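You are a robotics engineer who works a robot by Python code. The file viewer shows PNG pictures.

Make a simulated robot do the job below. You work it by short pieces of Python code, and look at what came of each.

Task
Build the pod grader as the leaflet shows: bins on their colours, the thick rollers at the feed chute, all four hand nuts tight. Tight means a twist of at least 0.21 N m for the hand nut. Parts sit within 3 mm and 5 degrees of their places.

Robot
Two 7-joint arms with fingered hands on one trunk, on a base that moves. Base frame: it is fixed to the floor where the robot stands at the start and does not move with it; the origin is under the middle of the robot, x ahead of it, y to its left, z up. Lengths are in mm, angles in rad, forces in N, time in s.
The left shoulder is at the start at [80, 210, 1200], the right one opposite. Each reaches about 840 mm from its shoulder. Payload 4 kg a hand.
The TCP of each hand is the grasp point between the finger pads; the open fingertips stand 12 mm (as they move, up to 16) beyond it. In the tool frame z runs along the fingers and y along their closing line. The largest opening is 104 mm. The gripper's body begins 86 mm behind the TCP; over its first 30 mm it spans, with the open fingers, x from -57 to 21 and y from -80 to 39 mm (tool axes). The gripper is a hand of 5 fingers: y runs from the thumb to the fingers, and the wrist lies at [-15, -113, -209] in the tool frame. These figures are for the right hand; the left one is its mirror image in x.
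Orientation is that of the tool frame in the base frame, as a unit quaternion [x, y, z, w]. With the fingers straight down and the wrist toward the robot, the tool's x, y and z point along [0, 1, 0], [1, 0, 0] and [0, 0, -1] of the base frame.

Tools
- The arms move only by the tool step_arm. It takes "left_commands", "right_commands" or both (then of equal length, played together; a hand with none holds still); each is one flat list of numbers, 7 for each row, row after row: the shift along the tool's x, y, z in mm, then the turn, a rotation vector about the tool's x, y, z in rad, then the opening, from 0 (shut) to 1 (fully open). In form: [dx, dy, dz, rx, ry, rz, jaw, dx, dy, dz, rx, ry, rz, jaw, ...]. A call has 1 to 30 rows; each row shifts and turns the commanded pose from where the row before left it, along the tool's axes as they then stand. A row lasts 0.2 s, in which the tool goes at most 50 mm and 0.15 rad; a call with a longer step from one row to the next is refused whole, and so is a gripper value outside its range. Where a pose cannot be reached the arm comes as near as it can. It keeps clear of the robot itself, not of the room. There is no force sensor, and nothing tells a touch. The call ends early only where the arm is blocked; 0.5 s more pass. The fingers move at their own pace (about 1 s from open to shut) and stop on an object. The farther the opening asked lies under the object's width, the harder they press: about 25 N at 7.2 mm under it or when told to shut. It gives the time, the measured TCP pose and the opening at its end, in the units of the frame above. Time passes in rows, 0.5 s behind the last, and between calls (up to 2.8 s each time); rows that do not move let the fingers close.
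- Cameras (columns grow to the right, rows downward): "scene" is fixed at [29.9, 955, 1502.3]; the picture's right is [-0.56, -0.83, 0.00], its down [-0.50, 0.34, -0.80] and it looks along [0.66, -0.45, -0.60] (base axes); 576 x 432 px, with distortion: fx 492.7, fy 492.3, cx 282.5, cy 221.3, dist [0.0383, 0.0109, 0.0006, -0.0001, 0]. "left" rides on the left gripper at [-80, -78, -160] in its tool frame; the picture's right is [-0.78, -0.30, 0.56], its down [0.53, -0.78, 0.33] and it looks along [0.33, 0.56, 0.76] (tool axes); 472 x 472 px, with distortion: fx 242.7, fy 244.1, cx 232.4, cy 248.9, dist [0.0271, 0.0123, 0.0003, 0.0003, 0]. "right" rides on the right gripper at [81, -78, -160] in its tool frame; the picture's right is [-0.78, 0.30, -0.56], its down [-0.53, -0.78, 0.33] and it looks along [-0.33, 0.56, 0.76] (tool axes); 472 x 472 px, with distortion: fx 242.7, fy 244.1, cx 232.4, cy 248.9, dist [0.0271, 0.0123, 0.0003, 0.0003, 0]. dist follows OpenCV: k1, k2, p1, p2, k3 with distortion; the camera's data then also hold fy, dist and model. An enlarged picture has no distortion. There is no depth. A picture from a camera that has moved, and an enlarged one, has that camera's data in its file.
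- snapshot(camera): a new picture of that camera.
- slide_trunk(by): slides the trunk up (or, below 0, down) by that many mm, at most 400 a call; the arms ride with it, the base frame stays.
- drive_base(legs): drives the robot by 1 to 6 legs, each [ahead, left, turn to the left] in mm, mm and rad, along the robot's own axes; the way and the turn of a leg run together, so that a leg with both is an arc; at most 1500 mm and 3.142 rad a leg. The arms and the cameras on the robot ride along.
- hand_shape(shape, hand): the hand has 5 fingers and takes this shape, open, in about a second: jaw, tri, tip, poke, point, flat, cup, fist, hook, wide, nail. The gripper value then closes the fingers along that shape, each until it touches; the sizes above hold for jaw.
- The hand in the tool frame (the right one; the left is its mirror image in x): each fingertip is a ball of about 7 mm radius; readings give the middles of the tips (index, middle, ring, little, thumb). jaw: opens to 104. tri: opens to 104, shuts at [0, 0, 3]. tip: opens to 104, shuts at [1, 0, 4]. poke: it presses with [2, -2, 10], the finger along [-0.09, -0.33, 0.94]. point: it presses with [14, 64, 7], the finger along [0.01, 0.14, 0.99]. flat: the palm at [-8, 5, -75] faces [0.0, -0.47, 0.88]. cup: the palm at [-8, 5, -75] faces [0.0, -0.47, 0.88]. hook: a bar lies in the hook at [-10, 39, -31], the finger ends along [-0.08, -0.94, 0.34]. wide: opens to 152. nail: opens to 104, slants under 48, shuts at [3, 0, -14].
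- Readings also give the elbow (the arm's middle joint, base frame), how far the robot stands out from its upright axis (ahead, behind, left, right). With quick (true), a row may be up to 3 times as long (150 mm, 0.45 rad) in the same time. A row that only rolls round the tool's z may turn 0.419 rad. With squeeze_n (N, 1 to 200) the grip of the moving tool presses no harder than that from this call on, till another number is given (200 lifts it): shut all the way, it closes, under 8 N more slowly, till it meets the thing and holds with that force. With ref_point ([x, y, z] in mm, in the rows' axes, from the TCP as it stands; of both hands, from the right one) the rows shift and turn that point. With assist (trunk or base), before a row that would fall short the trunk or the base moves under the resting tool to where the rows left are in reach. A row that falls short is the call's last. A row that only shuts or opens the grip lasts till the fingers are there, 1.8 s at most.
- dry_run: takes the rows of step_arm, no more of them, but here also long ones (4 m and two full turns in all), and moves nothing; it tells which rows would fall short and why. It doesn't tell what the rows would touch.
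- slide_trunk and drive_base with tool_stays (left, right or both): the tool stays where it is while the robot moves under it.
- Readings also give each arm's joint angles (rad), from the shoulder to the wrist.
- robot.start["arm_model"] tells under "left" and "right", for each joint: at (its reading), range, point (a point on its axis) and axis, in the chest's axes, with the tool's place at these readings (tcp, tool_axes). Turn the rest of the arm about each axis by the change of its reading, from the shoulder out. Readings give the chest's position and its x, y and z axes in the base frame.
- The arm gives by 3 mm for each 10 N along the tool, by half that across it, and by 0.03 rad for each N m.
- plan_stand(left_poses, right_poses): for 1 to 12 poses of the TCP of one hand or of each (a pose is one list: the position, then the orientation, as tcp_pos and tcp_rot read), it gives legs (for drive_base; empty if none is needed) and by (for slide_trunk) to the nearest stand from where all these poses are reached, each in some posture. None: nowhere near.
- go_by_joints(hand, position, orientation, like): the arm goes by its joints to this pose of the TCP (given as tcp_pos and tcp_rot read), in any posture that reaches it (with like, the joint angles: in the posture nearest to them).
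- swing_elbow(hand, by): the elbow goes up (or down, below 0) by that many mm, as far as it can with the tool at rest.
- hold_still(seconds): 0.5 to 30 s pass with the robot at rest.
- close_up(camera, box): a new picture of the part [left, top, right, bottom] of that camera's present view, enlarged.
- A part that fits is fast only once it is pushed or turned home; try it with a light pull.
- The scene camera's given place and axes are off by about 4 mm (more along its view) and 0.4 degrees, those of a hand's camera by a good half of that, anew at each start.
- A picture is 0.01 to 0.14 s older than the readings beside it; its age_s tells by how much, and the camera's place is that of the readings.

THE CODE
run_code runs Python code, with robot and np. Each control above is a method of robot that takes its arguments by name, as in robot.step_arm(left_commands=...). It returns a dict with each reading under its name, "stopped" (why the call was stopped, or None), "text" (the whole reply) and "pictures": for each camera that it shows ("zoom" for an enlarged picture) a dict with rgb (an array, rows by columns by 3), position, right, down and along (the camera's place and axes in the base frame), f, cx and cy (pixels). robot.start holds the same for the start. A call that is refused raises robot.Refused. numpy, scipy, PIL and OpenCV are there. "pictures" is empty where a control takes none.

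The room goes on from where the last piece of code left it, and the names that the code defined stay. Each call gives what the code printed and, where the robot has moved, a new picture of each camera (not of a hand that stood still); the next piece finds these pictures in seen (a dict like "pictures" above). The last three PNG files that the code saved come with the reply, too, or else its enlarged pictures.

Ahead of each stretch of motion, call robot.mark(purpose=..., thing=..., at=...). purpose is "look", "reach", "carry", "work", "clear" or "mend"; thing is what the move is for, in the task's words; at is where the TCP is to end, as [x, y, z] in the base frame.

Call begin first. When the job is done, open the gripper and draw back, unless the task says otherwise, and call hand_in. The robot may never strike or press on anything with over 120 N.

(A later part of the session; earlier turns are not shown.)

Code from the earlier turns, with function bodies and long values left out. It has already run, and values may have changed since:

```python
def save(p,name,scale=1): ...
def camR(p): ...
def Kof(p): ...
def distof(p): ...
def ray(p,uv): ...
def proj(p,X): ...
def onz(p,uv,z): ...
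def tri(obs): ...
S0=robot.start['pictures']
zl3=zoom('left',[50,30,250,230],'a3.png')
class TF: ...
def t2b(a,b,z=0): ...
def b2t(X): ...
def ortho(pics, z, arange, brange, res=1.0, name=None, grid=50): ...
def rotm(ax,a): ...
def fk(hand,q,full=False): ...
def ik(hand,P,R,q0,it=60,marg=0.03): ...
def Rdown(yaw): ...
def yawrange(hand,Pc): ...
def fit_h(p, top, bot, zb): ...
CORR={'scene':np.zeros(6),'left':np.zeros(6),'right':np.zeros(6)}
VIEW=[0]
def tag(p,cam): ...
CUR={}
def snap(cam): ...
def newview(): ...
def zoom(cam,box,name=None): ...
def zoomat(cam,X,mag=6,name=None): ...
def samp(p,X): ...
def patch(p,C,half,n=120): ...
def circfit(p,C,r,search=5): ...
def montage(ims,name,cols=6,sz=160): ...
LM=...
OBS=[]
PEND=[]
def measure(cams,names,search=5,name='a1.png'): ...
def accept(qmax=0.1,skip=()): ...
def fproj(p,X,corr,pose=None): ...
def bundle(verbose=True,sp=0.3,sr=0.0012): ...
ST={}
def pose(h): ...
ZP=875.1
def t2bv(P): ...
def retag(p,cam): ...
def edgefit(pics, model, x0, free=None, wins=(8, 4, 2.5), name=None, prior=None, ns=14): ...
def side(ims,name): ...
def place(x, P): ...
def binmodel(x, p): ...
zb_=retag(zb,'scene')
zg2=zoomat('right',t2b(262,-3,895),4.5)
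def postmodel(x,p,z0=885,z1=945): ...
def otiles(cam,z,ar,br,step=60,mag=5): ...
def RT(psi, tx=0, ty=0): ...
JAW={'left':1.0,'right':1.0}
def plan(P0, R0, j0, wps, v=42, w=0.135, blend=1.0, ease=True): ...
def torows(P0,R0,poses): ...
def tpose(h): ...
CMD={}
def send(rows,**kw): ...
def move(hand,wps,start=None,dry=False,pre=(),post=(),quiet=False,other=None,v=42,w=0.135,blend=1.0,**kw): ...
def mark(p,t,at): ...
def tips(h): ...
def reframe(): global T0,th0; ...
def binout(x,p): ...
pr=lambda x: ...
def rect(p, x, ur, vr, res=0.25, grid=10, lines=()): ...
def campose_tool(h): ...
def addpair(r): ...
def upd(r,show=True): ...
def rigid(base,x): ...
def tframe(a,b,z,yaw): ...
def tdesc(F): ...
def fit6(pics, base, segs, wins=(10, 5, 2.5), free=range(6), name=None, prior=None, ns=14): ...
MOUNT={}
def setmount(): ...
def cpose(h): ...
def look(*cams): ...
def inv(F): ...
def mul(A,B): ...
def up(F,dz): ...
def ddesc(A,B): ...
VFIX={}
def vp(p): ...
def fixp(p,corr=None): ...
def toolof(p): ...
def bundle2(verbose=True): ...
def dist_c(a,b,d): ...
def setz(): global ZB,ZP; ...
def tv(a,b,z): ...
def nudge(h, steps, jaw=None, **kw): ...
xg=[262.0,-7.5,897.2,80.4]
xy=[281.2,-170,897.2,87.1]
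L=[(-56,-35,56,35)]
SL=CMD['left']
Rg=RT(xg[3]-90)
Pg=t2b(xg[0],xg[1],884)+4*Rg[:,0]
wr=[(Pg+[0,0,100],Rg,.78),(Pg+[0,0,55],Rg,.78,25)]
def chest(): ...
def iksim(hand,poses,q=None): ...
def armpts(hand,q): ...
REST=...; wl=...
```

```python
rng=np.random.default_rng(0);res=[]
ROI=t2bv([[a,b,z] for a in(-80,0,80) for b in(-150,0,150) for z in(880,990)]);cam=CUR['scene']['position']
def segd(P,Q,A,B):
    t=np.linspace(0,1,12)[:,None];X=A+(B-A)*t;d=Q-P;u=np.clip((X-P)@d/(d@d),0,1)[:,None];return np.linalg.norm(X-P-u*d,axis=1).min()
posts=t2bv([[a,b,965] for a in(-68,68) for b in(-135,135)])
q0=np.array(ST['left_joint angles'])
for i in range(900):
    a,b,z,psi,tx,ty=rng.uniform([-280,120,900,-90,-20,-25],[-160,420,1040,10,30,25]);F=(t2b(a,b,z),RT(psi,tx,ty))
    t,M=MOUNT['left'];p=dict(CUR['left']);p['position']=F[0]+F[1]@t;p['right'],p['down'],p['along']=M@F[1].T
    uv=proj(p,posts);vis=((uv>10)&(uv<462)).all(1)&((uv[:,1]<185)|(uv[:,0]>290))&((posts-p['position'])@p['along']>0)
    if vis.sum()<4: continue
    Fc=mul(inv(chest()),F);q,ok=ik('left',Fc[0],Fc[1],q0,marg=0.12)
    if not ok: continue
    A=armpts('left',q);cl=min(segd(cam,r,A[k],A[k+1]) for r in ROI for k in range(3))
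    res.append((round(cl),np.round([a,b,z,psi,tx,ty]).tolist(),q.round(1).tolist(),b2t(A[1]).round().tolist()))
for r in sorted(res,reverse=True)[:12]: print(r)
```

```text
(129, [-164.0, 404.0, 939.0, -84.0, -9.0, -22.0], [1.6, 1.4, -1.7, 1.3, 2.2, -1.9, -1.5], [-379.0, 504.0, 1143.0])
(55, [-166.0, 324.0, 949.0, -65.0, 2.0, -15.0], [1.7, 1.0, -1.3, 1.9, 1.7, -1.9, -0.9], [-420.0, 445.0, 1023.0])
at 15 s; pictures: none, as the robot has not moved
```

```python
for REST in[(t2b(-164,404,939),RT(-84,-9,-22)),(t2b(-175,400,930),RT(-70,0,-20)),(t2b(-200,420,900),RT(-50,15,-15)),(t2b(-230,430,880),RT(-20,15,0))]:
    wl=[(SL[0]+[0,0,50],SL[1],.84,28),(SL[0]+tv(-5,15,100),SL[1],.84),(t2b(-90,250,990),RT(-85,0,-12),.84),(REST[0],REST[1],.84)]
    move('left',wl,start=SL,dry=True)
    o=iksim('left',plan(*SL,.84,wl));print(o[-1]);A=armpts('left',o[-1][0]);print([b2t(a) for a in A],proj(CUR['scene'],A).round().tolist(),min(segd(cam,r,A[k],A[k+1]) for r in ROI for k in range(3)))
```

```text
left 13 rows: every row is in reach
left fingertips at the last pose, as now bent (base frame): [[308.0, 719.0, 945.0], [323.0, 726.0, 939.0], [337.0, 734.0, 937.0], [353.0, 745.0, 942.0], [276.0, 791.0, 932.0]]
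(array([ 1.6,  1.3, -1.5,  1.3,  2.1, -2. , -1.5]), True)
[array([-361.5,  209.5, 1199.9]), array([-381.9,  496.9, 1113.8]), array([ -86.9,  554.5, 1107.2]), array([-164.,  404.,  939.])] [[576.0, 231.0], [499.0, 566.0], [130.0, 413.0], [294.0, 428.0]] 137.50842892325176
left 13 rows: every row is in reach
left fingertips at the last pose, as now bent (base frame): [[309.0, 715.0, 930.0], [321.0, 726.0, 924.0], [332.0, 738.0, 922.0], [345.0, 752.0, 928.0], [259.0, 778.0, 929.0]]
(array([ 1.7,  1.1, -1.3,  1.5,  1.8, -2. , -1.2]), True)
[array([-361.5,  209.5, 1199.9]), array([-418.5,  467.2, 1055.9]), array([-133.2,  536. , 1121.3]), array([-175. ,  400.1,  930. ])] [[576.0, 231.0], [542.0, 592.0], [182.0, 414.0], [304.0, 434.0]] 133.1955727894163
left 14 rows: every row is in reach
left fingertips at the last pose, as now bent (base frame): [[287.0, 735.0, 889.0], [294.0, 750.0, 884.0], [300.0, 765.0, 884.0], [310.0, 781.0, 892.0], [221.0, 776.0, 909.0]]
(array([ 1.8,  0.9, -1.2,  1.7,  1.4, -2. , -0.9]), False)
[array([-361.5,  209.6, 1199.9]), array([-435. ,  430.5, 1009.8]), array([-167.5,  510.7, 1121. ]), array([-187.3,  421.7,  900.7])] [[576.0, 231.0], [555.0, 581.0], [233.0, 411.0], [303.0, 467.0]] 116.77891396293188
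left 17 rows: left hand would fall short: row 14, 15, 16, 17 (row 14: joint 1, 6 at its end (1 is at the shoulder); short by 22.0 mm and 0.105 rad; another posture of the arm reaches the last pose; with assist the robot looks for a place from which the rows are in reach)
left fingertips at the last pose, as now bent (base frame): [[263.0, 752.0, 867.0], [262.0, 769.0, 867.0], [262.0, 785.0, 871.0], [263.0, 801.0, 883.0], [186.0, 755.0, 889.0]]
(array([ 1.8,  0.2, -0.7,  2. ,  0.6, -2. , -1.2]), False)
[array([-361.5,  209.6, 1199.9]), array([-384.8,  250.4,  903. ]), array([-259.8,  457.3, 1081.8]), array([-203.8,  439.4,  850.7])] [[576.0, 231.0], [508.0, 440.0], [356.0, 443.0], [306.0, 507.0]] 121.96363408554932
at 15 s; pictures: scene
```

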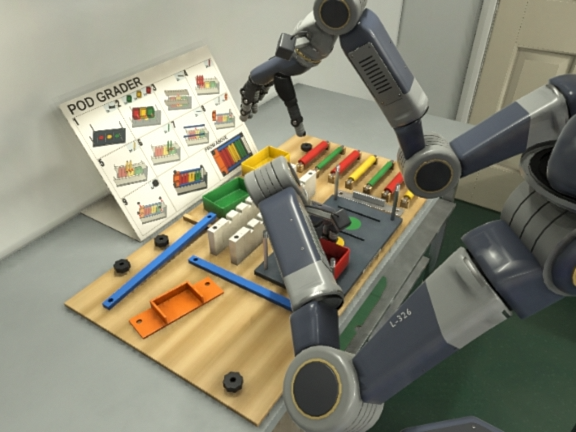

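```python
REST=(t2b(-164,404,945),RT(-84,-9,-22))
mark('clear','red bin',REST[0]);send({'left':[[0]*6+[.84]]})
wl=[(SL[0]+[0,0,50],SL[1],.84,28),(SL[0]+tv(-5,15,100),SL[1],.84),(t2b(-90,250,990),RT(-85,0,-12),.84),(REST[0],REST[1],.84)]
xg=[261.6,-7.5,897.3,80.3];Rg=RT(xg[3]-90);Pg=t2b(xg[0],xg[1],884)+4*Rg[:,0]
wr=[(Pg+[0,0,100]+2*Rg[:,1],Rg,.78,30),(Pg+[0,0,55]+2*Rg[:,1],Rg,.78,20)]
mark('reach','green bin',Pg);ST['right_tcp_pos']=list(cpose('right')[0]);move('left',wl,start=SL,other=wr);print(tips('right'))
look();measure(['right','left','scene'],['dotY','dotG','pFL','pFR','pNL','pNR','cFL','cNL','b2R','b1F'],search=4,name='a1.png')
```

```text
left [-166.7  402.9  947. ] psi -87.57 tilt [-9.68, -21.42] gap 87.6 q [1.6, 1.41, -1.67, 1.35, 2.22, -1.86, -1.52] t 19.7 | off [-2.7 -1.1  2. ] [-0.12, 0.25, -0.0]
right [262.7  -6.8 939.3] psi -9.45 tilt [-0.11, 0.23] gap 81.7 q [-0.43, 1.14, 0.12, 0.69, -0.43, -1.25, 0.52] t 19.7 | off [-1.6 -2.9  0.3] [-0.11, 0.23, -0.25]
[[  6.6  46.9   4.6]
 [-10.7  48.    2.7]
 [-27.1  48.   -0.2]
 [-43.4  49.  -15.2]
 [  0.6 -48.    2.6]]
at 20 s; pictures: scene, right, left, a1.png
```

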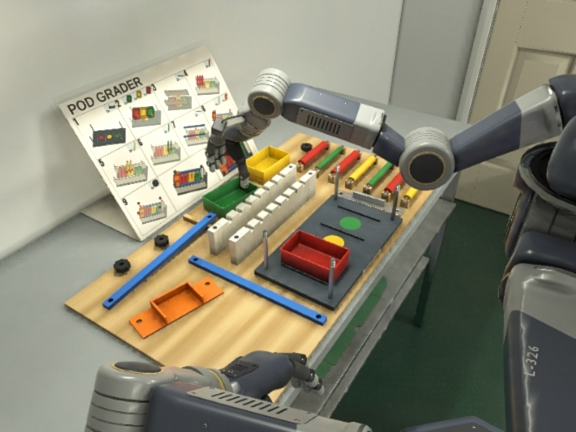

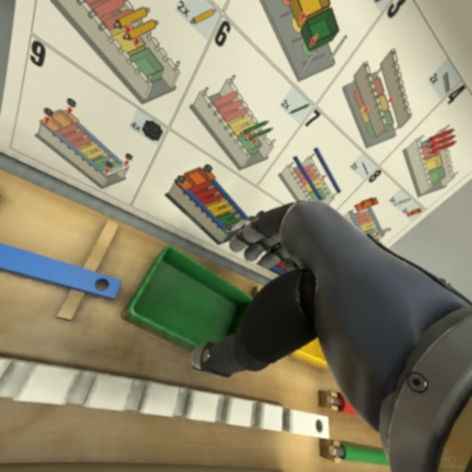

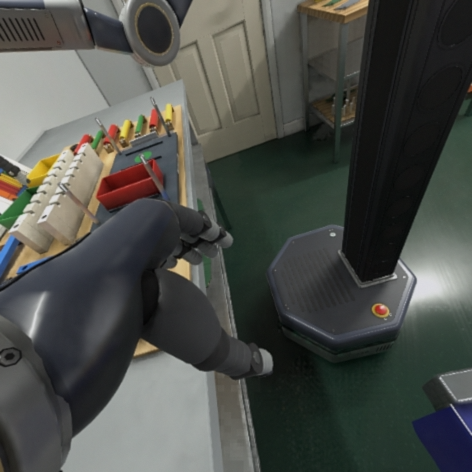

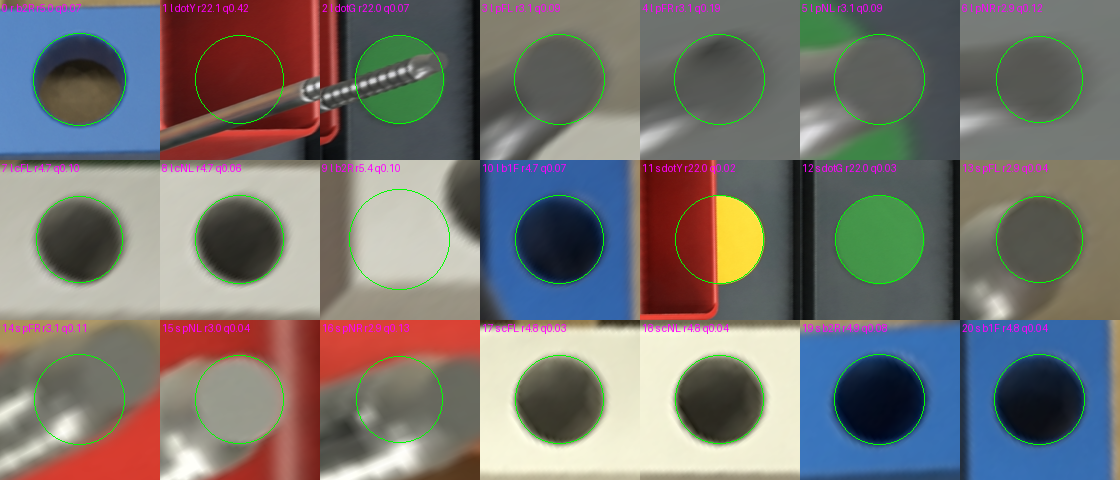

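```python
for i,o in enumerate(PEND):
    if o['p']['cam']!='left': print(i,o['p']['cam'],o['nm'],b2t(o['c'])-b2t(LM[o['nm']][0]),round(o['r'],2),round(o['q'],2))
PEND[:]=[PEND[i] for i in(0,2,7,8,10,13,15)];accept(0.11)
measure(['right'],['cFR'],search=4,name='a2.png');print([(o['nm'],b2t(o['c'])-b2t(LM[o['nm']][0]),o['q']) for o in PEND]);accept()
bundle2(2);setz()
zs=zoomat('scene',t2b(0,75,900),5);zr=zoomat('right',t2b(261,0,897),2.2)
side([rect(zs,[0,75,ZP+36,0],(-65,65),(-45,45),0.22,lines=L),rect(zr,xg,(-65,65),(-45,45),0.22,lines=L),zoomat('scene',t2b(240,0,930),4)],'a1.png')
print(b2t(cpose('right')[0]),b2t(Pg))
```

```text
0 right b2R [-1.1 -1.6  0. ] 4.98 0.07
11 scene dotY [ 0.  -0.1  0. ] 22.03 0.02
12 scene dotG [0.  0.1 0. ] 22.0 0.03
13 scene pFL [ 0.1 -0.1  0. ] 2.94 0.04
14 scene pFR [-2.3  2.8  0. ] 3.08 0.11
15 scene pNL [ 0.  -0.1  0. ] 3.01 0.04
16 scene pNR [-0.1  4.6  0. ] 2.9 0.13
17 scene cFL [-0.  0.  0.] 4.82 0.03
18 scene cNL [ 0.  -0.1  0. ] 4.82 0.04
19 scene b2R [-0.  -0.1  0. ] 4.9 0.08
20 scene b1F [-0.  0.  0.] 4.84 0.04
[('cFR', array([-1.9, -1.6,  0. ]), np.float64(0.0253394384212077))]
scene [ 0.7 -1.   1. ] [0.2, 0.12, -0.14]
left [1.  0.8 1.6] [0.05, -0.06, -0.09]
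right [ 0.8  1.2 -1.8] [-0.14, 0.08, 0.08]
res rms 0.05 max 0.13 pFL left pose 1.67 0.0021
('left', 1) [-0.2 -0.3  0.5] [0.06, 0.04, 0.03]
('left', 2) [0.2 0.4 0.9] [0.02, 0.04, -0.05]
('left', 3) [-0.3 -0.3  1.2] [0.12, 0.07, 0.02]
('left', 5) [ 0.3  0.3 -1. ] [-0.05, -0.01, -0.03]
('left', 6) [ 0.4  0.2 -1.7] [-0.09, -0.02, -0.02]
('left', 7) [ 0.4  0.1 -1.7] [-0.1, -0.02, -0.02]
('left', 8) [0.  0.1 0.9] [0.02, 0.06, -0.0]
('left', 9) [-0.6  0.2  0.5] [0.0, -0.01, 0.03]
('left', 10) [ 0.1 -0.4  0.2] [-0.04, 0.07, 0.08]
('right', 1) [-0.8 -0.5  0.5] [-0.03, -0.0, 0.02]
('right', 2) [ 0.2 -0.4 -0.3] [0.06, 0.02, 0.02]
('right', 10) [ 0.3  0.8 -0.1] [-0.06, 0.02, -0.12]
frame [601.3 448.5] 0.3924
ZB 861.2 ZP 875.2 dots 875.7 posts 964.6
[263.3  -6.6 939.9] [262.4  -3.1 884. ]
at 20 s; pictures: a2.png, a1.png
```

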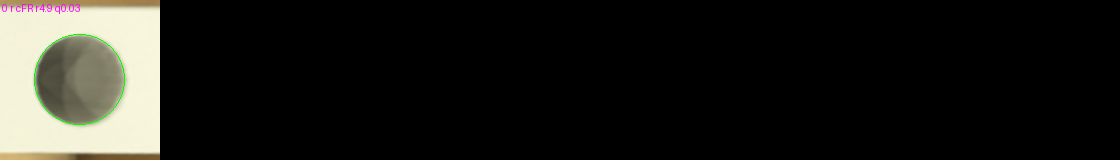

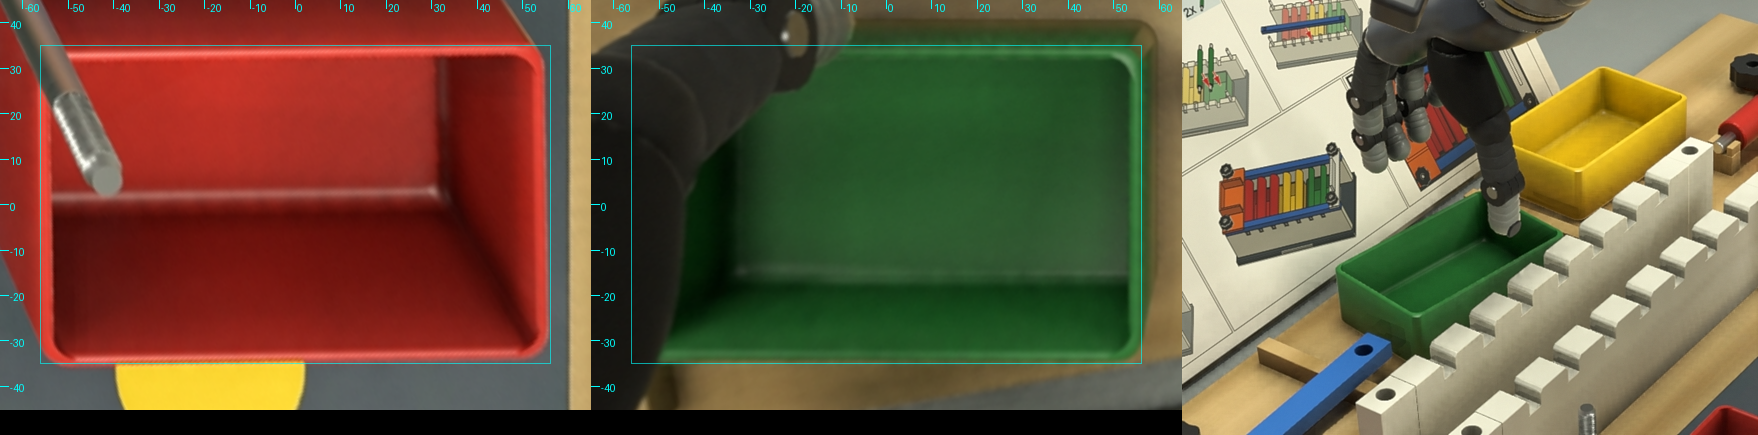

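```python
Rg=RT(xg[3]-90+1);Pg=t2b(xg[0],xg[1],884)+4*Rg[:,0]-1.0*Rg[:,1]
mark('reach','green bin',Pg);move('right',[(Pg+[0,0,30],Rg,.8,18),(Pg,Rg,.8,18)],start=cpose('right'),post=(0.55,),squeeze_n=14);print(tips('right'))
look('right','scene');measure(['right'],['b2R','cFR','cFL'],search=4,name='a2.png');accept();bundle2(0)
def binsegs(p,F,ranges):
    # ranges: dict side->(lo,hi) along the side; sides '+x','-x','+y','-y'
    o=F[1].T@(fixp(p)['position']-F[0]);out=[]
    for s,(lo,hi,*opt) in ranges.items():
        n=np.array({'+x':(1,0,0),'-x':(-1,0,0),'+y':(0,1,0),'-y':(0,-1,0)}[s],float);t=np.array([abs(n[1]),abs(n[0]),0]);h=55.8 if n[0] else 35
        if o@n<h: out.append([n*(h-.55)+t*lo,n*(h-.55)+t*hi])
        else:
            out.append([n*(h-2.45)+t*lo,n*(h-2.45)+t*hi])
            if opt: out.append([n*h+t*opt[0]+[0,0,-35],n*h+t*opt[1]+[0,0,-35]])
    return out
Fb=tframe(*xg);z=zoomat('right',Fb[0]+Fb[1]@[20,0,-15],1.9);zs=zoomat('scene',Fb[0],6)
side([z,zs,rect(z,xg,(-65,65),(-45,45),0.22,lines=L),rect(zs,xg,(-65,65),(-45,45),0.22,lines=L)],'a1.png')
```

```text
right [260.6  -2.1 884.9] psi -9.00 tilt [-0.02, 0.16] gap 64.5 q [-0.43, 1.07, 0.11, 0.63, -0.43, -1.13, 0.57] t 22.2 | off [-0.6  1.3  0.9] [-0.02, 0.16, 0.3]
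[[  6.1  40.1   3.9]
 [-11.8  40.2   4.1]
 [-28.4  39.3   1. ]
 [-42.   37.4 -12.7]
 [  1.1 -40.    2.8]]
frame [601.3 448.5] 0.3921
at 22 s; pictures: scene, right, a2.png, a1.png
```

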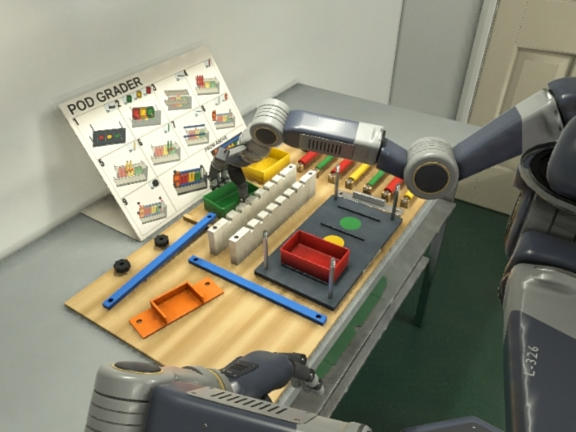

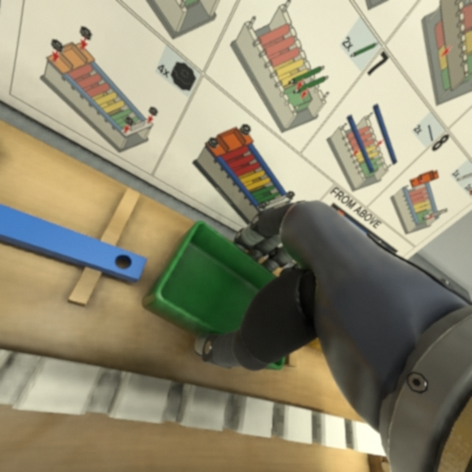

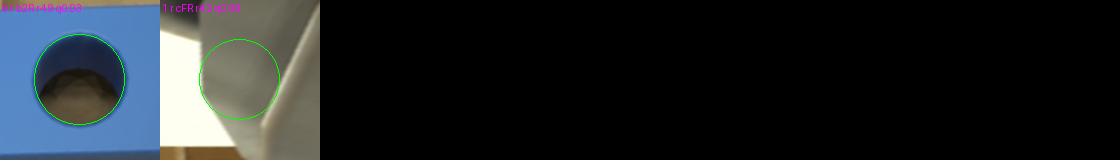

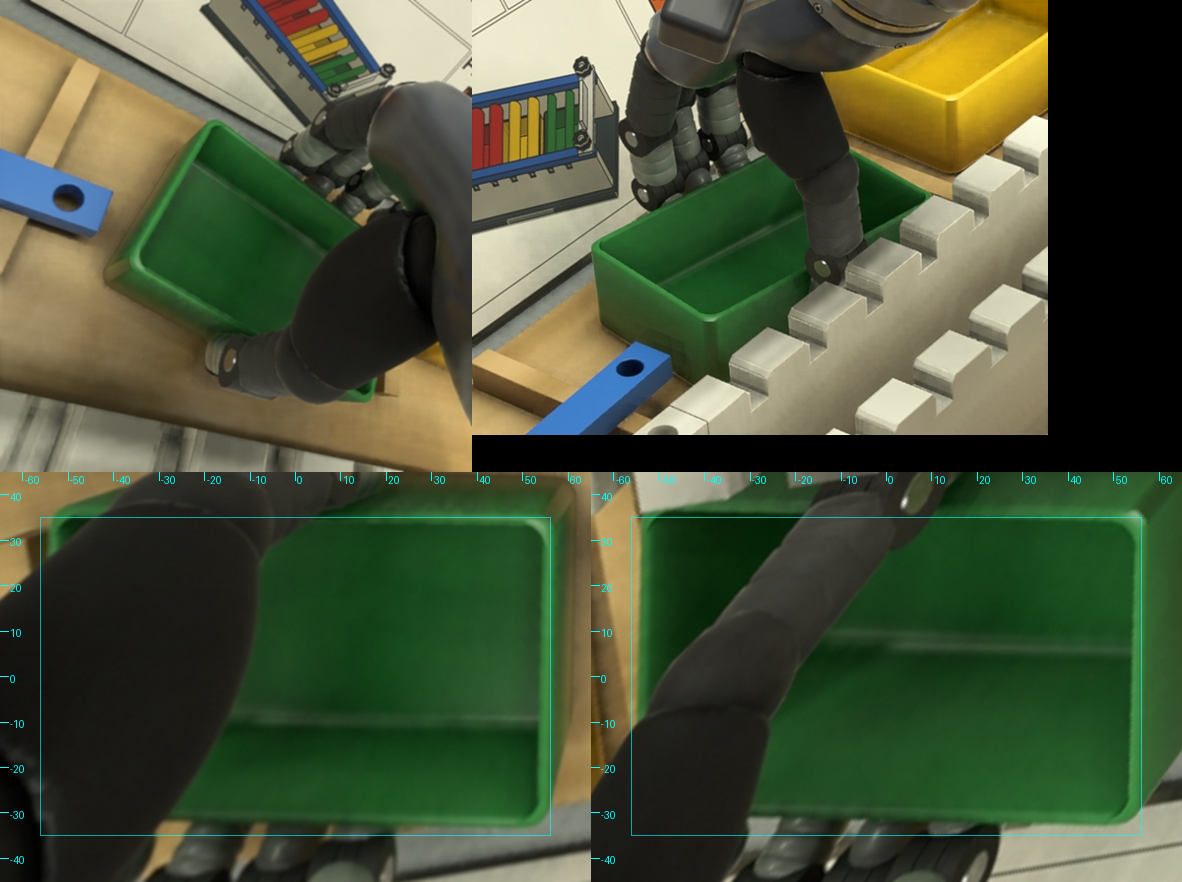

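```python
OBS[:]=[o for o in OBS if not(o['p']['view']==VIEW[0] and o['nm']=='cFR')]
def accept(qmax=0.085,skip=()):
    n=[]
    for i,o in enumerate(PEND):
        r0=LM[o['nm']][1];r0=4.88 if r0==4.8 else r0
        if o['q']<qmax and i not in skip and abs(o['r']-r0)<max(0.16,0.025*r0): OBS.append(o);n.append(o['nm'])
    PEND.clear();return n
bundle2(0)
F0=tframe(259.2,-6.3,897.3,79.2)
F,q=fit6([z,zs],F0,[binsegs(z,F0,{'-y':(-12,48),'+x':(-27,27,-27,27),'+y':(14,48,24,48)}),binsegs(zs,F0,{'-y':(-25,48),'+x':(-27,27),'+y':(12,48),'-x':(-2,27)})],name='a1.png',wins=(6,3,2));print(tdesc(F),q)
S=cpose('right');G=mul(inv(S),F);Tg=mul(tframe(0,-75,ZP+36,180),inv(G));print(G[0])
wp=[(S[0]+[0,0,45],S[1],.55,25),(S[0]+tv(-10,0,100),S[1],.55),(t2b(120,-45,1008),RT(40),.55),(up(Tg,105)[0],Tg[1],.55),(up(Tg,45)[0],Tg[1],.55,32),(up(Tg,10)[0],Tg[1],.55,18)]
move('right',wp,start=S,dry=True)
```

```text
frame [601.3 448.5] 0.3922
[259.7  -6.9 897. ] yaw 79.24 pitch 0.00 roll -0.64 0.11201412914722013
[ -4.1  -0.7 -12.1]
right 21 rows: every row is in reach
right fingertips at the last pose, as now bent (base frame): [[604.0, 413.0, 903.0], [619.0, 420.0, 903.0], [635.0, 426.0, 907.0], [648.0, 431.0, 920.0], [641.0, 342.0, 905.0]]
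at 22 s; pictures: scene, a1.png
```

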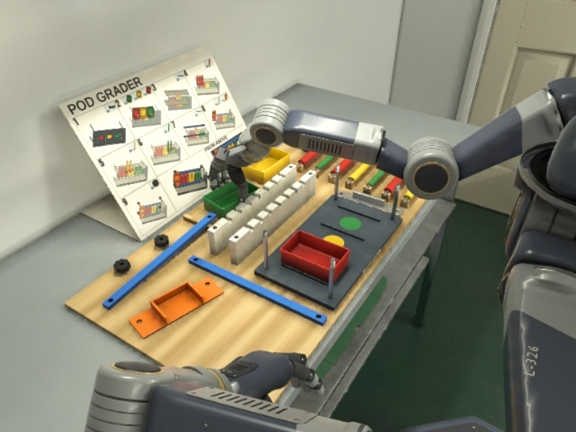

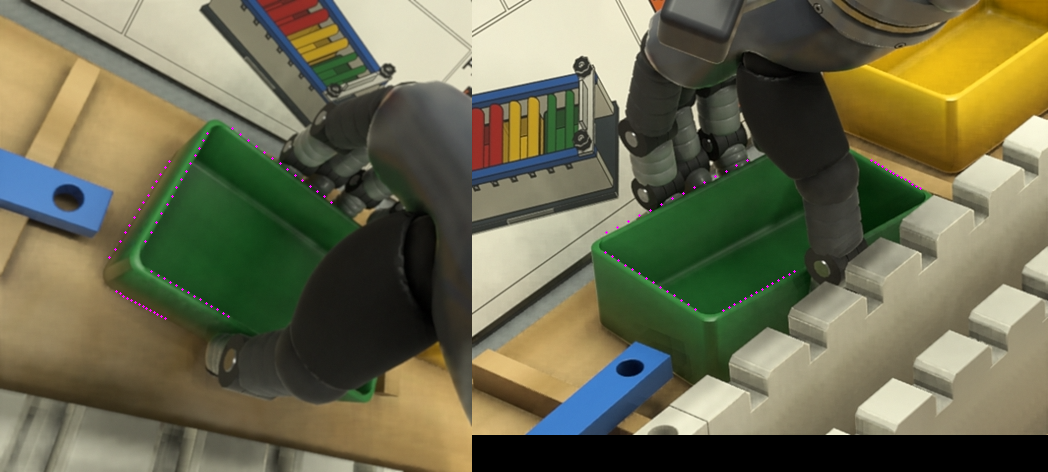

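```python
mark('carry','green bin',Tg[0]);move('right',wp,start=S);look('right','scene');print(tips('right'))
measure(['right'],['pFL','pFR','pNL','pNR','eF','eN','cNR','cFR','dotY'],search=4,name='a2.png');print(accept());bundle2(0);print('cam off',ddesc(cpose('right'),CMD['right']))
Fb=mul(cpose('right'),G);z=zoomat('right',Fb[0]+Fb[1]@[20,0,-15],1.9);zs=zoomat('scene',Fb[0],6)
F,q=fit6([z,zs],Fb,[binsegs(z,Fb,{'-y':(-12,48),'+x':(-27,27,-27,27),'+y':(14,48,24,48)}),binsegs(zs,Fb,{'-y':(15,48),'+x':(-27,27,-27,27),'+y':(25,48)})],name='a1.png',wins=(10,5,2));print(tdesc(Fb));print(tdesc(F),q)
```

```text
right [ -4.4 -74.8 908.3] psi 91.65 tilt [1.08, -0.12] gap 64.3 q [0.42, 0.66, -0.7, 1.62, 1.07, -1.79, -0.96] t 26.7 | off [-0.2 -0.2 -0.7] [0.29, -0.06, 0.1]
[[  6.1  40.1   3.9]
 [-11.8  40.2   4.1]
 [-26.7  39.2   0.4]
 [-42.9  35.5 -11.9]
 [  0.3 -39.8   3. ]]
['pFR', 'pNR', 'cNR']
frame [602.  448.3] 0.3927
cam off (array([ 0. ,  0.5, -0. ]), [-0.33, -0.12, 0.06])
[ -0.6 -74.  921.2] yaw -179.97 pitch 0.12 roll 0.33
[  1.2 -73.4 920. ] yaw 179.15 pitch -4.03 roll 1.40 0.06950835300231523
at 27 s; pictures: scene, right, a2.png, a1.png
```

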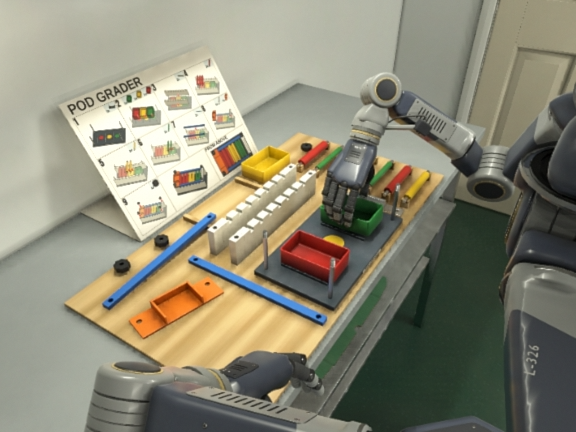

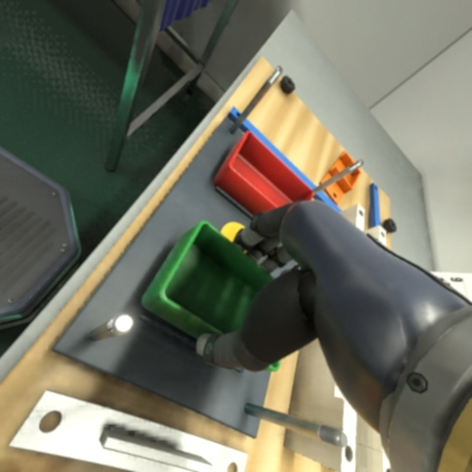

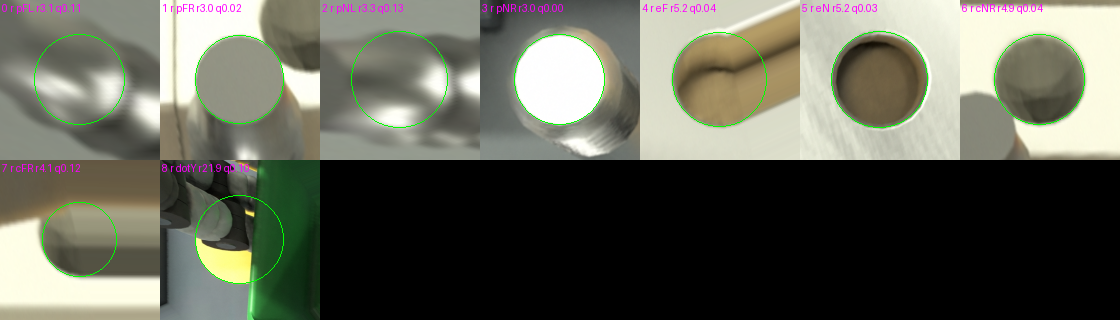

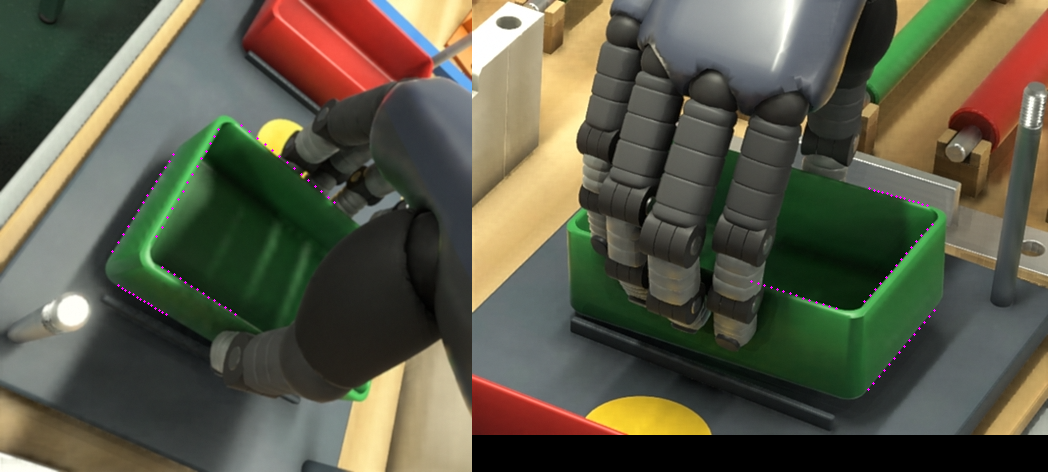

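```python
sg=[binsegs(z,F,{'-y':(10,48),'+x':(-27,27,-27,27),'+y':(14,48,24,48)}),binsegs(zs,F,{'-y':(20,48,20,48),'+x':(-27,27,-27,27),'+y':(5,48)})+[[(-48,-35,-35),(-10,-35,-35)]]]
F,q=fit6([z,zs],F,sg,name='a1.png',wins=(5,3,2));print(tdesc(F),q)
F2,q=fit6([z],F,sg[:1],wins=(3,2));print(tdesc(F2),q)
F3,q=fit6([zs],F,sg[1:],wins=(3,2));print(tdesc(F3),q)
for f in(F,F2,F3): print('bottom',b2t(f[0]+f[1]@[50,0,-36]),b2t(f[0]+f[1]@[-50,0,-36]))
for n in('pFL','pFR','pNL','pNR','dotY','dotG'): print(n,b2t(LM[n][0]))
print(CORR,VFIX[('right',VIEW[0])])
```

```text
[  1.2 -73.5 920.2] yaw 179.00 pitch -3.80 roll 1.39 0.11625239767355555
[  1. -73. 919.] yaw 179.00 pitch -3.25 roll 1.59 0.06568249236250068
[  5.1 -83.4 912.3] yaw 179.48 pitch -3.89 roll 1.90 0.06935980061279234
bottom [-51.1 -73.5 887.6] [ 48.7 -75.2 881. ]
bottom [-51.  -73.1 885.9] [ 48.8 -74.9 880.2]
bottom [-47.2 -84.1 879.8] [ 52.6 -85.  873. ]
pFL [ 68.  135.  964.6]
pFR [  68.  -135.   964.6]
pNL [-68.  135.  964.6]
pNR [ -68.  -135.   964.6]
dotY [  0.    0.  875.6]
dotG [  0.  -75.  875.7]
{'scene': array([ 0.6, -1.4,  1.5,  0. ,  0. , -0. ]), 'left': array([ 0.5,  0.7,  2.1,  0. , -0. , -0. ]), 'right': array([ 0.9,  1.1, -0.9, -0. ,  0. ,  0. ])} [-0.5  0.7 -0.8  0.  -0.   0. ]
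at 27 s; pictures: a1.png
```

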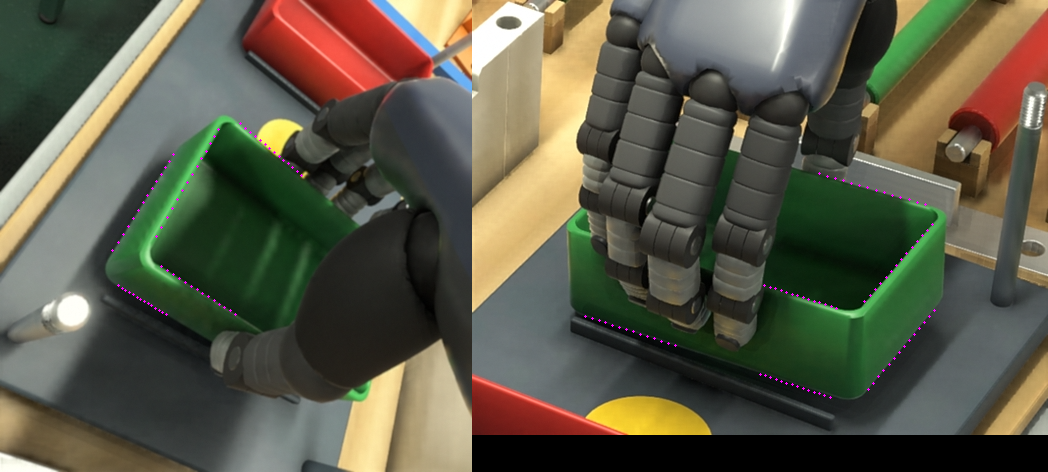

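```python
S=cpose('right');G=mul(inv(S),F);Tg=mul(tframe(0,-75,ZP+36,180),inv(G));print(ddesc(Tg,S))
mark('carry','green bin',Tg[0]);move('right',[(up(Tg,7.5)[0],Tg[1],.55,5),(up(Tg,6)[0],Tg[1],.55,1.5),(up(Tg,-1)[0],Tg[1],.55,4)],start=S,blend=0);look('right','scene')
def reloc(cam,names,search=4,name='a2.png'):
    measure([cam],names,search=search,name=name);a=accept();bundle2(0);print('reloc',cam,a,VFIX.get((cam,VIEW[0]),np.zeros(3))[:3])
reloc('right',['pFR','pNR','cNR'])
Fb=mul(cpose('right'),G);z=zoomat('right',Fb[0]+Fb[1]@[20,0,-15],1.9);zs=zoomat('scene',Fb[0],6)
F,q=fit6([z,zs],Fb,sg,name='a1.png',wins=(6,3,2));print(tdesc(Fb));print(tdesc(F),q)
```

```text
(array([-0.4, -1.3, -9.5]), [1.36, -3.82, 0.95])
right [ -3.8 -74.5 900. ] psi 92.69 tilt [-0.6, -4.13] gap 63.9 q [0.46, 0.6, -0.71, 1.66, 1.04, -1.75, -1.05] t 28.2 | off [1.3 0.5 1.5] [-0.52, -0.09, 0.01]
frame [602.3 448.3] 0.3928
reloc right ['pFR', 'pNR', 'cNR'] [-0.6  0.5  0.8]
[  1.2 -74.8 910.6] yaw -179.96 pitch 0.13 roll -0.29
[  0.7 -74.4 911.7] yaw 179.37 pitch 0.86 roll -0.17 0.0912653676012929
at 28 s; pictures: scene, right, a2.png, a1.png
```

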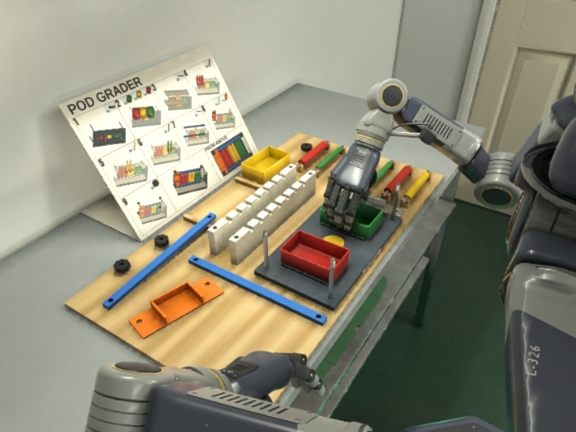

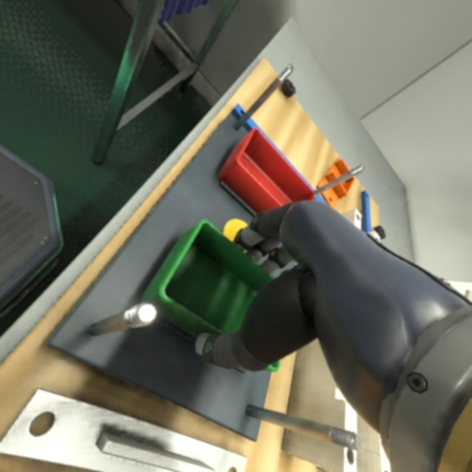

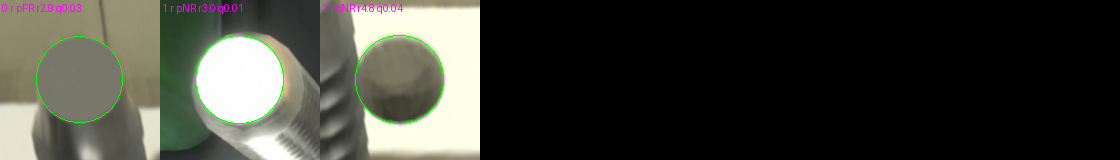

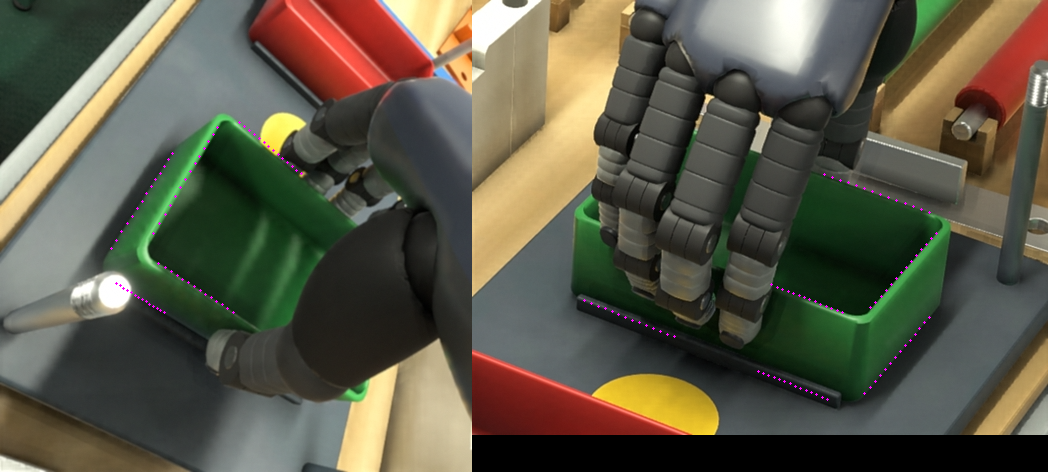

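```python
mark('clear','green bin',CMD['right'][0]);r=upd(robot.hand_shape(shape='wide',hand='right'));JAW['right']=1.0;print(tpose('right'));print(tips('right'))
xy=[281.4,-169.8,897.2,87.1]
for ty in(-18,-22,-26):
    Rg=RT(87.1,0,ty);Pg=t2b(xy[0],xy[1],884)+8*RT(87.1)[:,0];S=CMD['right']
    wp=[(S[0]+[0,0,60],S[1],1,30),(S[0]+tv(15,0,105),S[1],.9),(Pg+tv(-60,10,110),Rg,.88),(Pg+tv(0,0,50),Rg,.88,30),(Pg,Rg,.88,25)]
    move('right',wp,start=S,dry=True)
look('scene');zoomat('scene',t2b(0,-60,930),4,'a1.png')
```

```text
right [ -5.5 -74.8 896.7] psi 92.79 tilt [-0.51, -3.99] gap 150.7 q [0.46, 0.59, -0.71, 1.66, 1.03, -1.74, -1.05] t 29.1
[[  5.9  80.7 -13.2]
 [-10.7  81.3 -11.7]
 [-29.2  79.9 -15.8]
 [-45.   73.8 -32.8]
 [  0.4 -81.8 -13.2]]
right 15 rows: every row is in reach
right fingertips at the last pose, as now bent (base frame): [[883.0, 470.0, 893.0], [899.0, 476.0, 897.0], [913.0, 480.0, 905.0], [926.0, 477.0, 928.0], [943.0, 319.0, 894.0]]
right 15 rows: every row is in reach
right fingertips at the last pose, as now bent (base frame): [[882.0, 470.0, 892.0], [898.0, 476.0, 898.0], [912.0, 480.0, 907.0], [923.0, 476.0, 930.0], [943.0, 319.0, 893.0]]
right 15 rows: every row is in reach
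right fingertips at the last pose, as now bent (base frame): [[882.0, 470.0, 892.0], [896.0, 475.0, 898.0], [910.0, 479.0, 908.0], [919.0, 475.0, 932.0], [942.0, 318.0, 893.0]]
at 29 s; pictures: scene, right, a1.png
```

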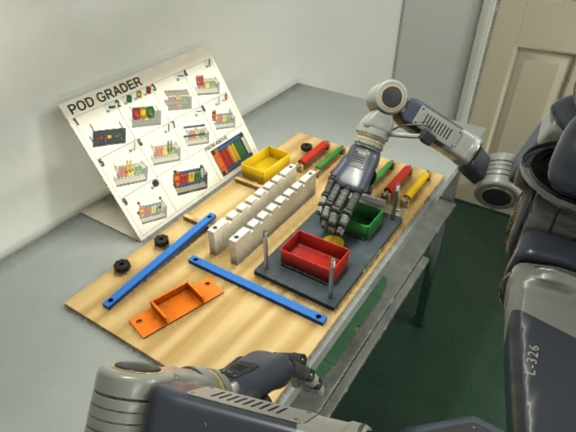

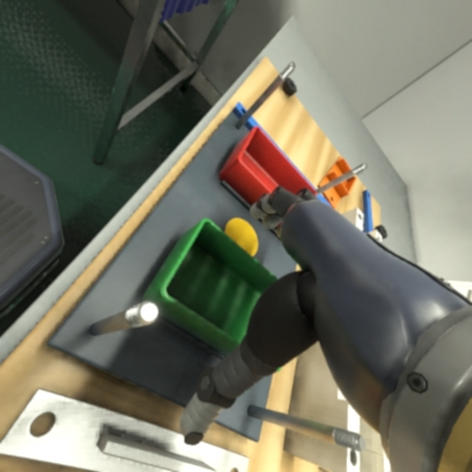

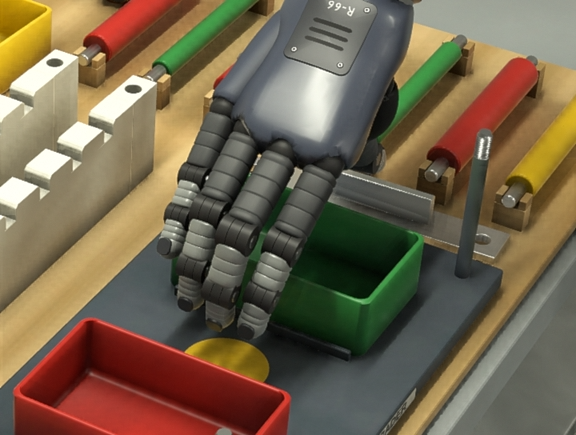

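```python
for ty in(-8,-11,-14,-16):
    Rg=RT(87.1,0,ty);Pg=t2b(xy[0],xy[1],881)+8*RT(87.1)[:,0];S=CMD['right']
    wp=[(S[0]+[0,0,60],S[1],1,30),(S[0]+tv(15,0,105),S[1],.9),(Pg+tv(-60,10,110),Rg,.86),(Pg+tv(0,0,50),Rg,.86,30),(Pg,Rg,.86,25)]
    print(ty,robot.dry_run(right_commands=[float(x) for r in torows(*S,plan(*S,1,wp)) for x in r])['text'][:250]);print(iksim('right',plan(*S,1,wp))[-1])
zs=zoomat('scene',t2b(0,-75,900),6);side([rect(zs,[0,-75,ZP+36,0],(-65,65),(-45,45),0.22,lines=L)],'a1.png')
```

```text
-8 right hand would fall short: row 12, 13, 15 (row 12: joint 4 at its end (1 is at the shoulder); short by 20.0 mm and 0.0 rad; no clear posture reaches the last pose from here; it does with the base 100.0 mm ahead and 0.0 to the left; it does with the
(array([ 0.1,  1.4, -0.5,  0.1,  1.2, -1.3, -1.8]), False)
-11 right hand would fall short: row 12, 13, 15 (row 12: joint 4 at its end (1 is at the shoulder); short by 8.0 mm and 0.0 rad; no clear posture reaches the last pose from here; it does with the base 100.0 mm ahead and 0.0 to the left; it does with the 
(array([ 0.1,  1.4, -0.5,  0.1,  1.2, -1.3, -1.8]), False)
-14 right hand would fall short: row 13, 15 (row 13: joint 4 at its end (1 is at the shoulder); short by 7.0 mm and 0.0 rad; the last pose is in reach with the trunk moved by -100.0 mm; with assist the robot looks for a place from which the rows are in r
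(array([ 0.1,  1.3, -0.5,  0.1,  1.2, -1.3, -1.9]), False)
-16 right hand would fall short: row 15 (row 15: joint 4 at its end (1 is at the shoulder); short by 9.0 mm and 0.0 rad; the last pose is in reach with the trunk moved by -50.0 mm; with assist the robot looks for a place from which the rows are in reach)
(array([ 0.1,  1.3, -0.5,  0.1,  1.2, -1.2, -1.9]), False)
at 29 s; pictures: scene, a1.png
```

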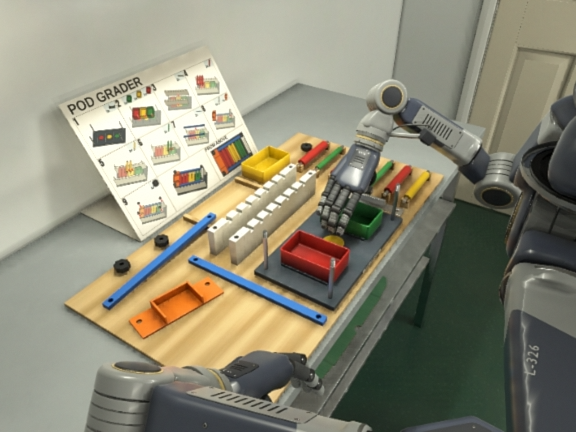

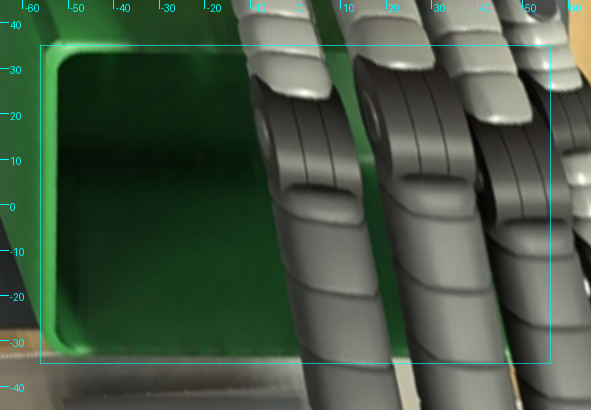

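```python
Rg=RT(87.1,0,-21);Pg=t2b(xy[0],xy[1],882)+8*RT(87.1)[:,0];S=CMD['right']
wp=[(S[0]+[0,0,60],S[1],1,30),(S[0]+tv(15,0,105),S[1],.9),(Pg+tv(-60,10,110),Rg,.87),(Pg+tv(0,0,40),Rg,.87,28)]
mark('reach','yellow bin',Pg);move('right',wp,start=S);print(tips('right'));look('right','scene')
reloc('right',['cFR','cNR','cFL','cNL','b2R'])
print(ddesc(cpose('right'),CMD['right']))
z=zoomat('right',t2b(*xy[:3]),2);zs=zoomat('scene',t2b(xy[0],xy[1],910),5);side([z,zs,rect(z,xy,(-65,65),(-45,45),0.22,lines=L)],'a1.png')
```

```text
right [ 272.1 -166.8  920.9] psi 87.09 tilt [-0.41, -20.66] gap 133.3 q [0.23, 1.26, -0.59, 0.41, 1.23, -1.29, -1.74] t 32.2 | off [-1.3  2.6 -1.1] [-0.41, 0.34, 0.01]
[[  5.4  73.2  -5.2]
 [-10.6  73.3  -5.2]
 [-27.9  73.7  -8.4]
 [-43.1  69.9 -29. ]
 [  0.  -73.5  -4.5]]
frame [602.4 448.2] 0.3924
reloc right ['cFR', 'cNR'] [0.1 0.7 0.5]
(array([ 0.3,  1.5, -1.5]), [0.3, 0.2, 0.14])
at 32 s; pictures: scene, right, a2.png, a1.png
```

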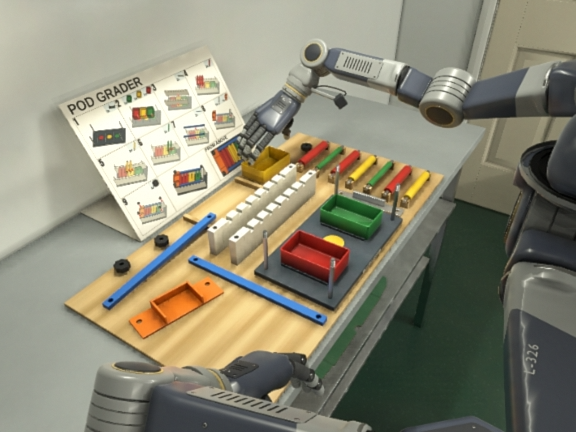

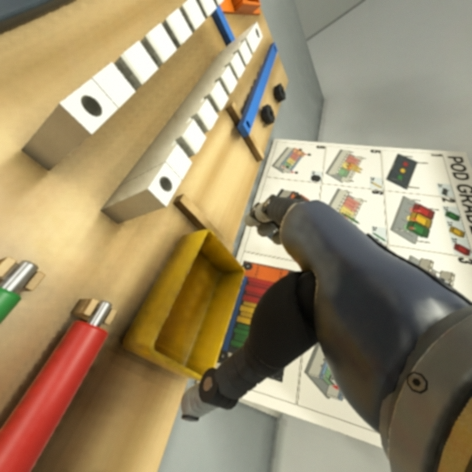

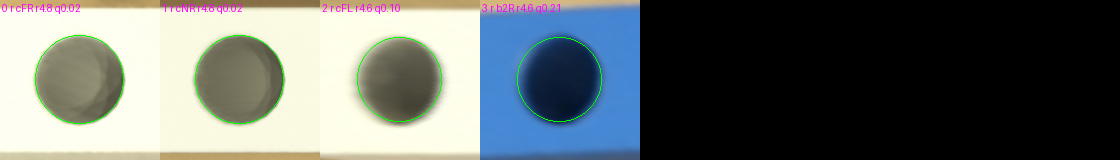

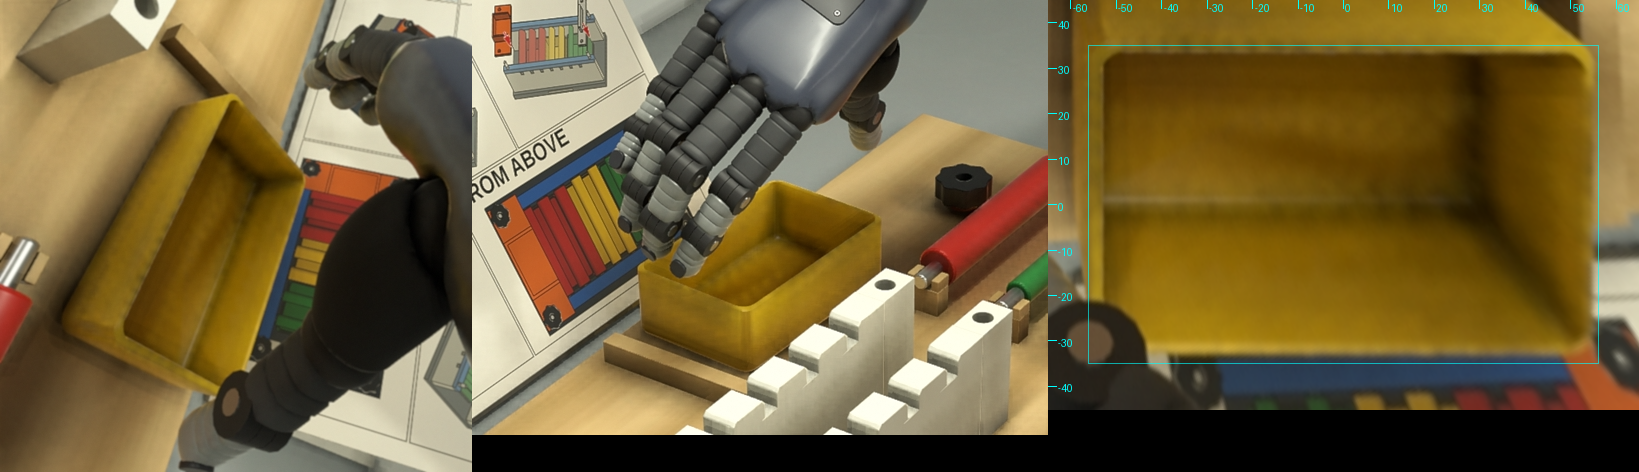

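```python
Pg=t2b(xy[0],xy[1],881)+8*RT(87.1)[:,0]
mark('reach','yellow bin',Pg);move('right',[(Pg,Rg,.86,18)],start=cpose('right'),post=(0.66,),squeeze_n=16);print(tips('right'))
look('right','scene');reloc('right',['cFR','cNR'])
z=zoomat('right',t2b(xy[0],xy[1],885),1.7);zs=zoomat('scene',t2b(xy[0],xy[1],900),6)
F0=tframe(*xy);sg=[binsegs(z,F0,{'-y':(-25,45),'+x':(-20,27),'+y':(-48,48,-48,48),'-x':(0,27)}),binsegs(zs,F0,{'+y':(-48,40),'-x':(-10,27)})]
F,q=fit6([z,zs],F0,sg,name='a1.png',wins=(10,5,2));print(tdesc(F),q)
```

```text
right [ 273.8 -170.2  882.3] psi 87.15 tilt [-0.3, -21.23] gap 110.3 q [0.21, 1.23, -0.57, 0.33, 1.23, -1.22, -1.84] t 34.2 | off [ 0.4 -0.8  1.3] [-0.32, -0.23, -0.02]
[[  5.7  64.3   0.5]
 [-10.   58.6   3.2]
 [-27.3  58.8  -0.8]
 [-42.5  55.4 -17.6]
 [  0.3 -65.4  -0.8]]
frame [602.4 448.1] 0.3922
reloc right ['cFR', 'cNR'] [0.3 0.4 0.2]
[ 281.7 -171.5  896.4] yaw 85.50 pitch 1.85 roll -1.26 0.12066840766193765
at 34 s; pictures: scene, right, a2.png, a1.png
```

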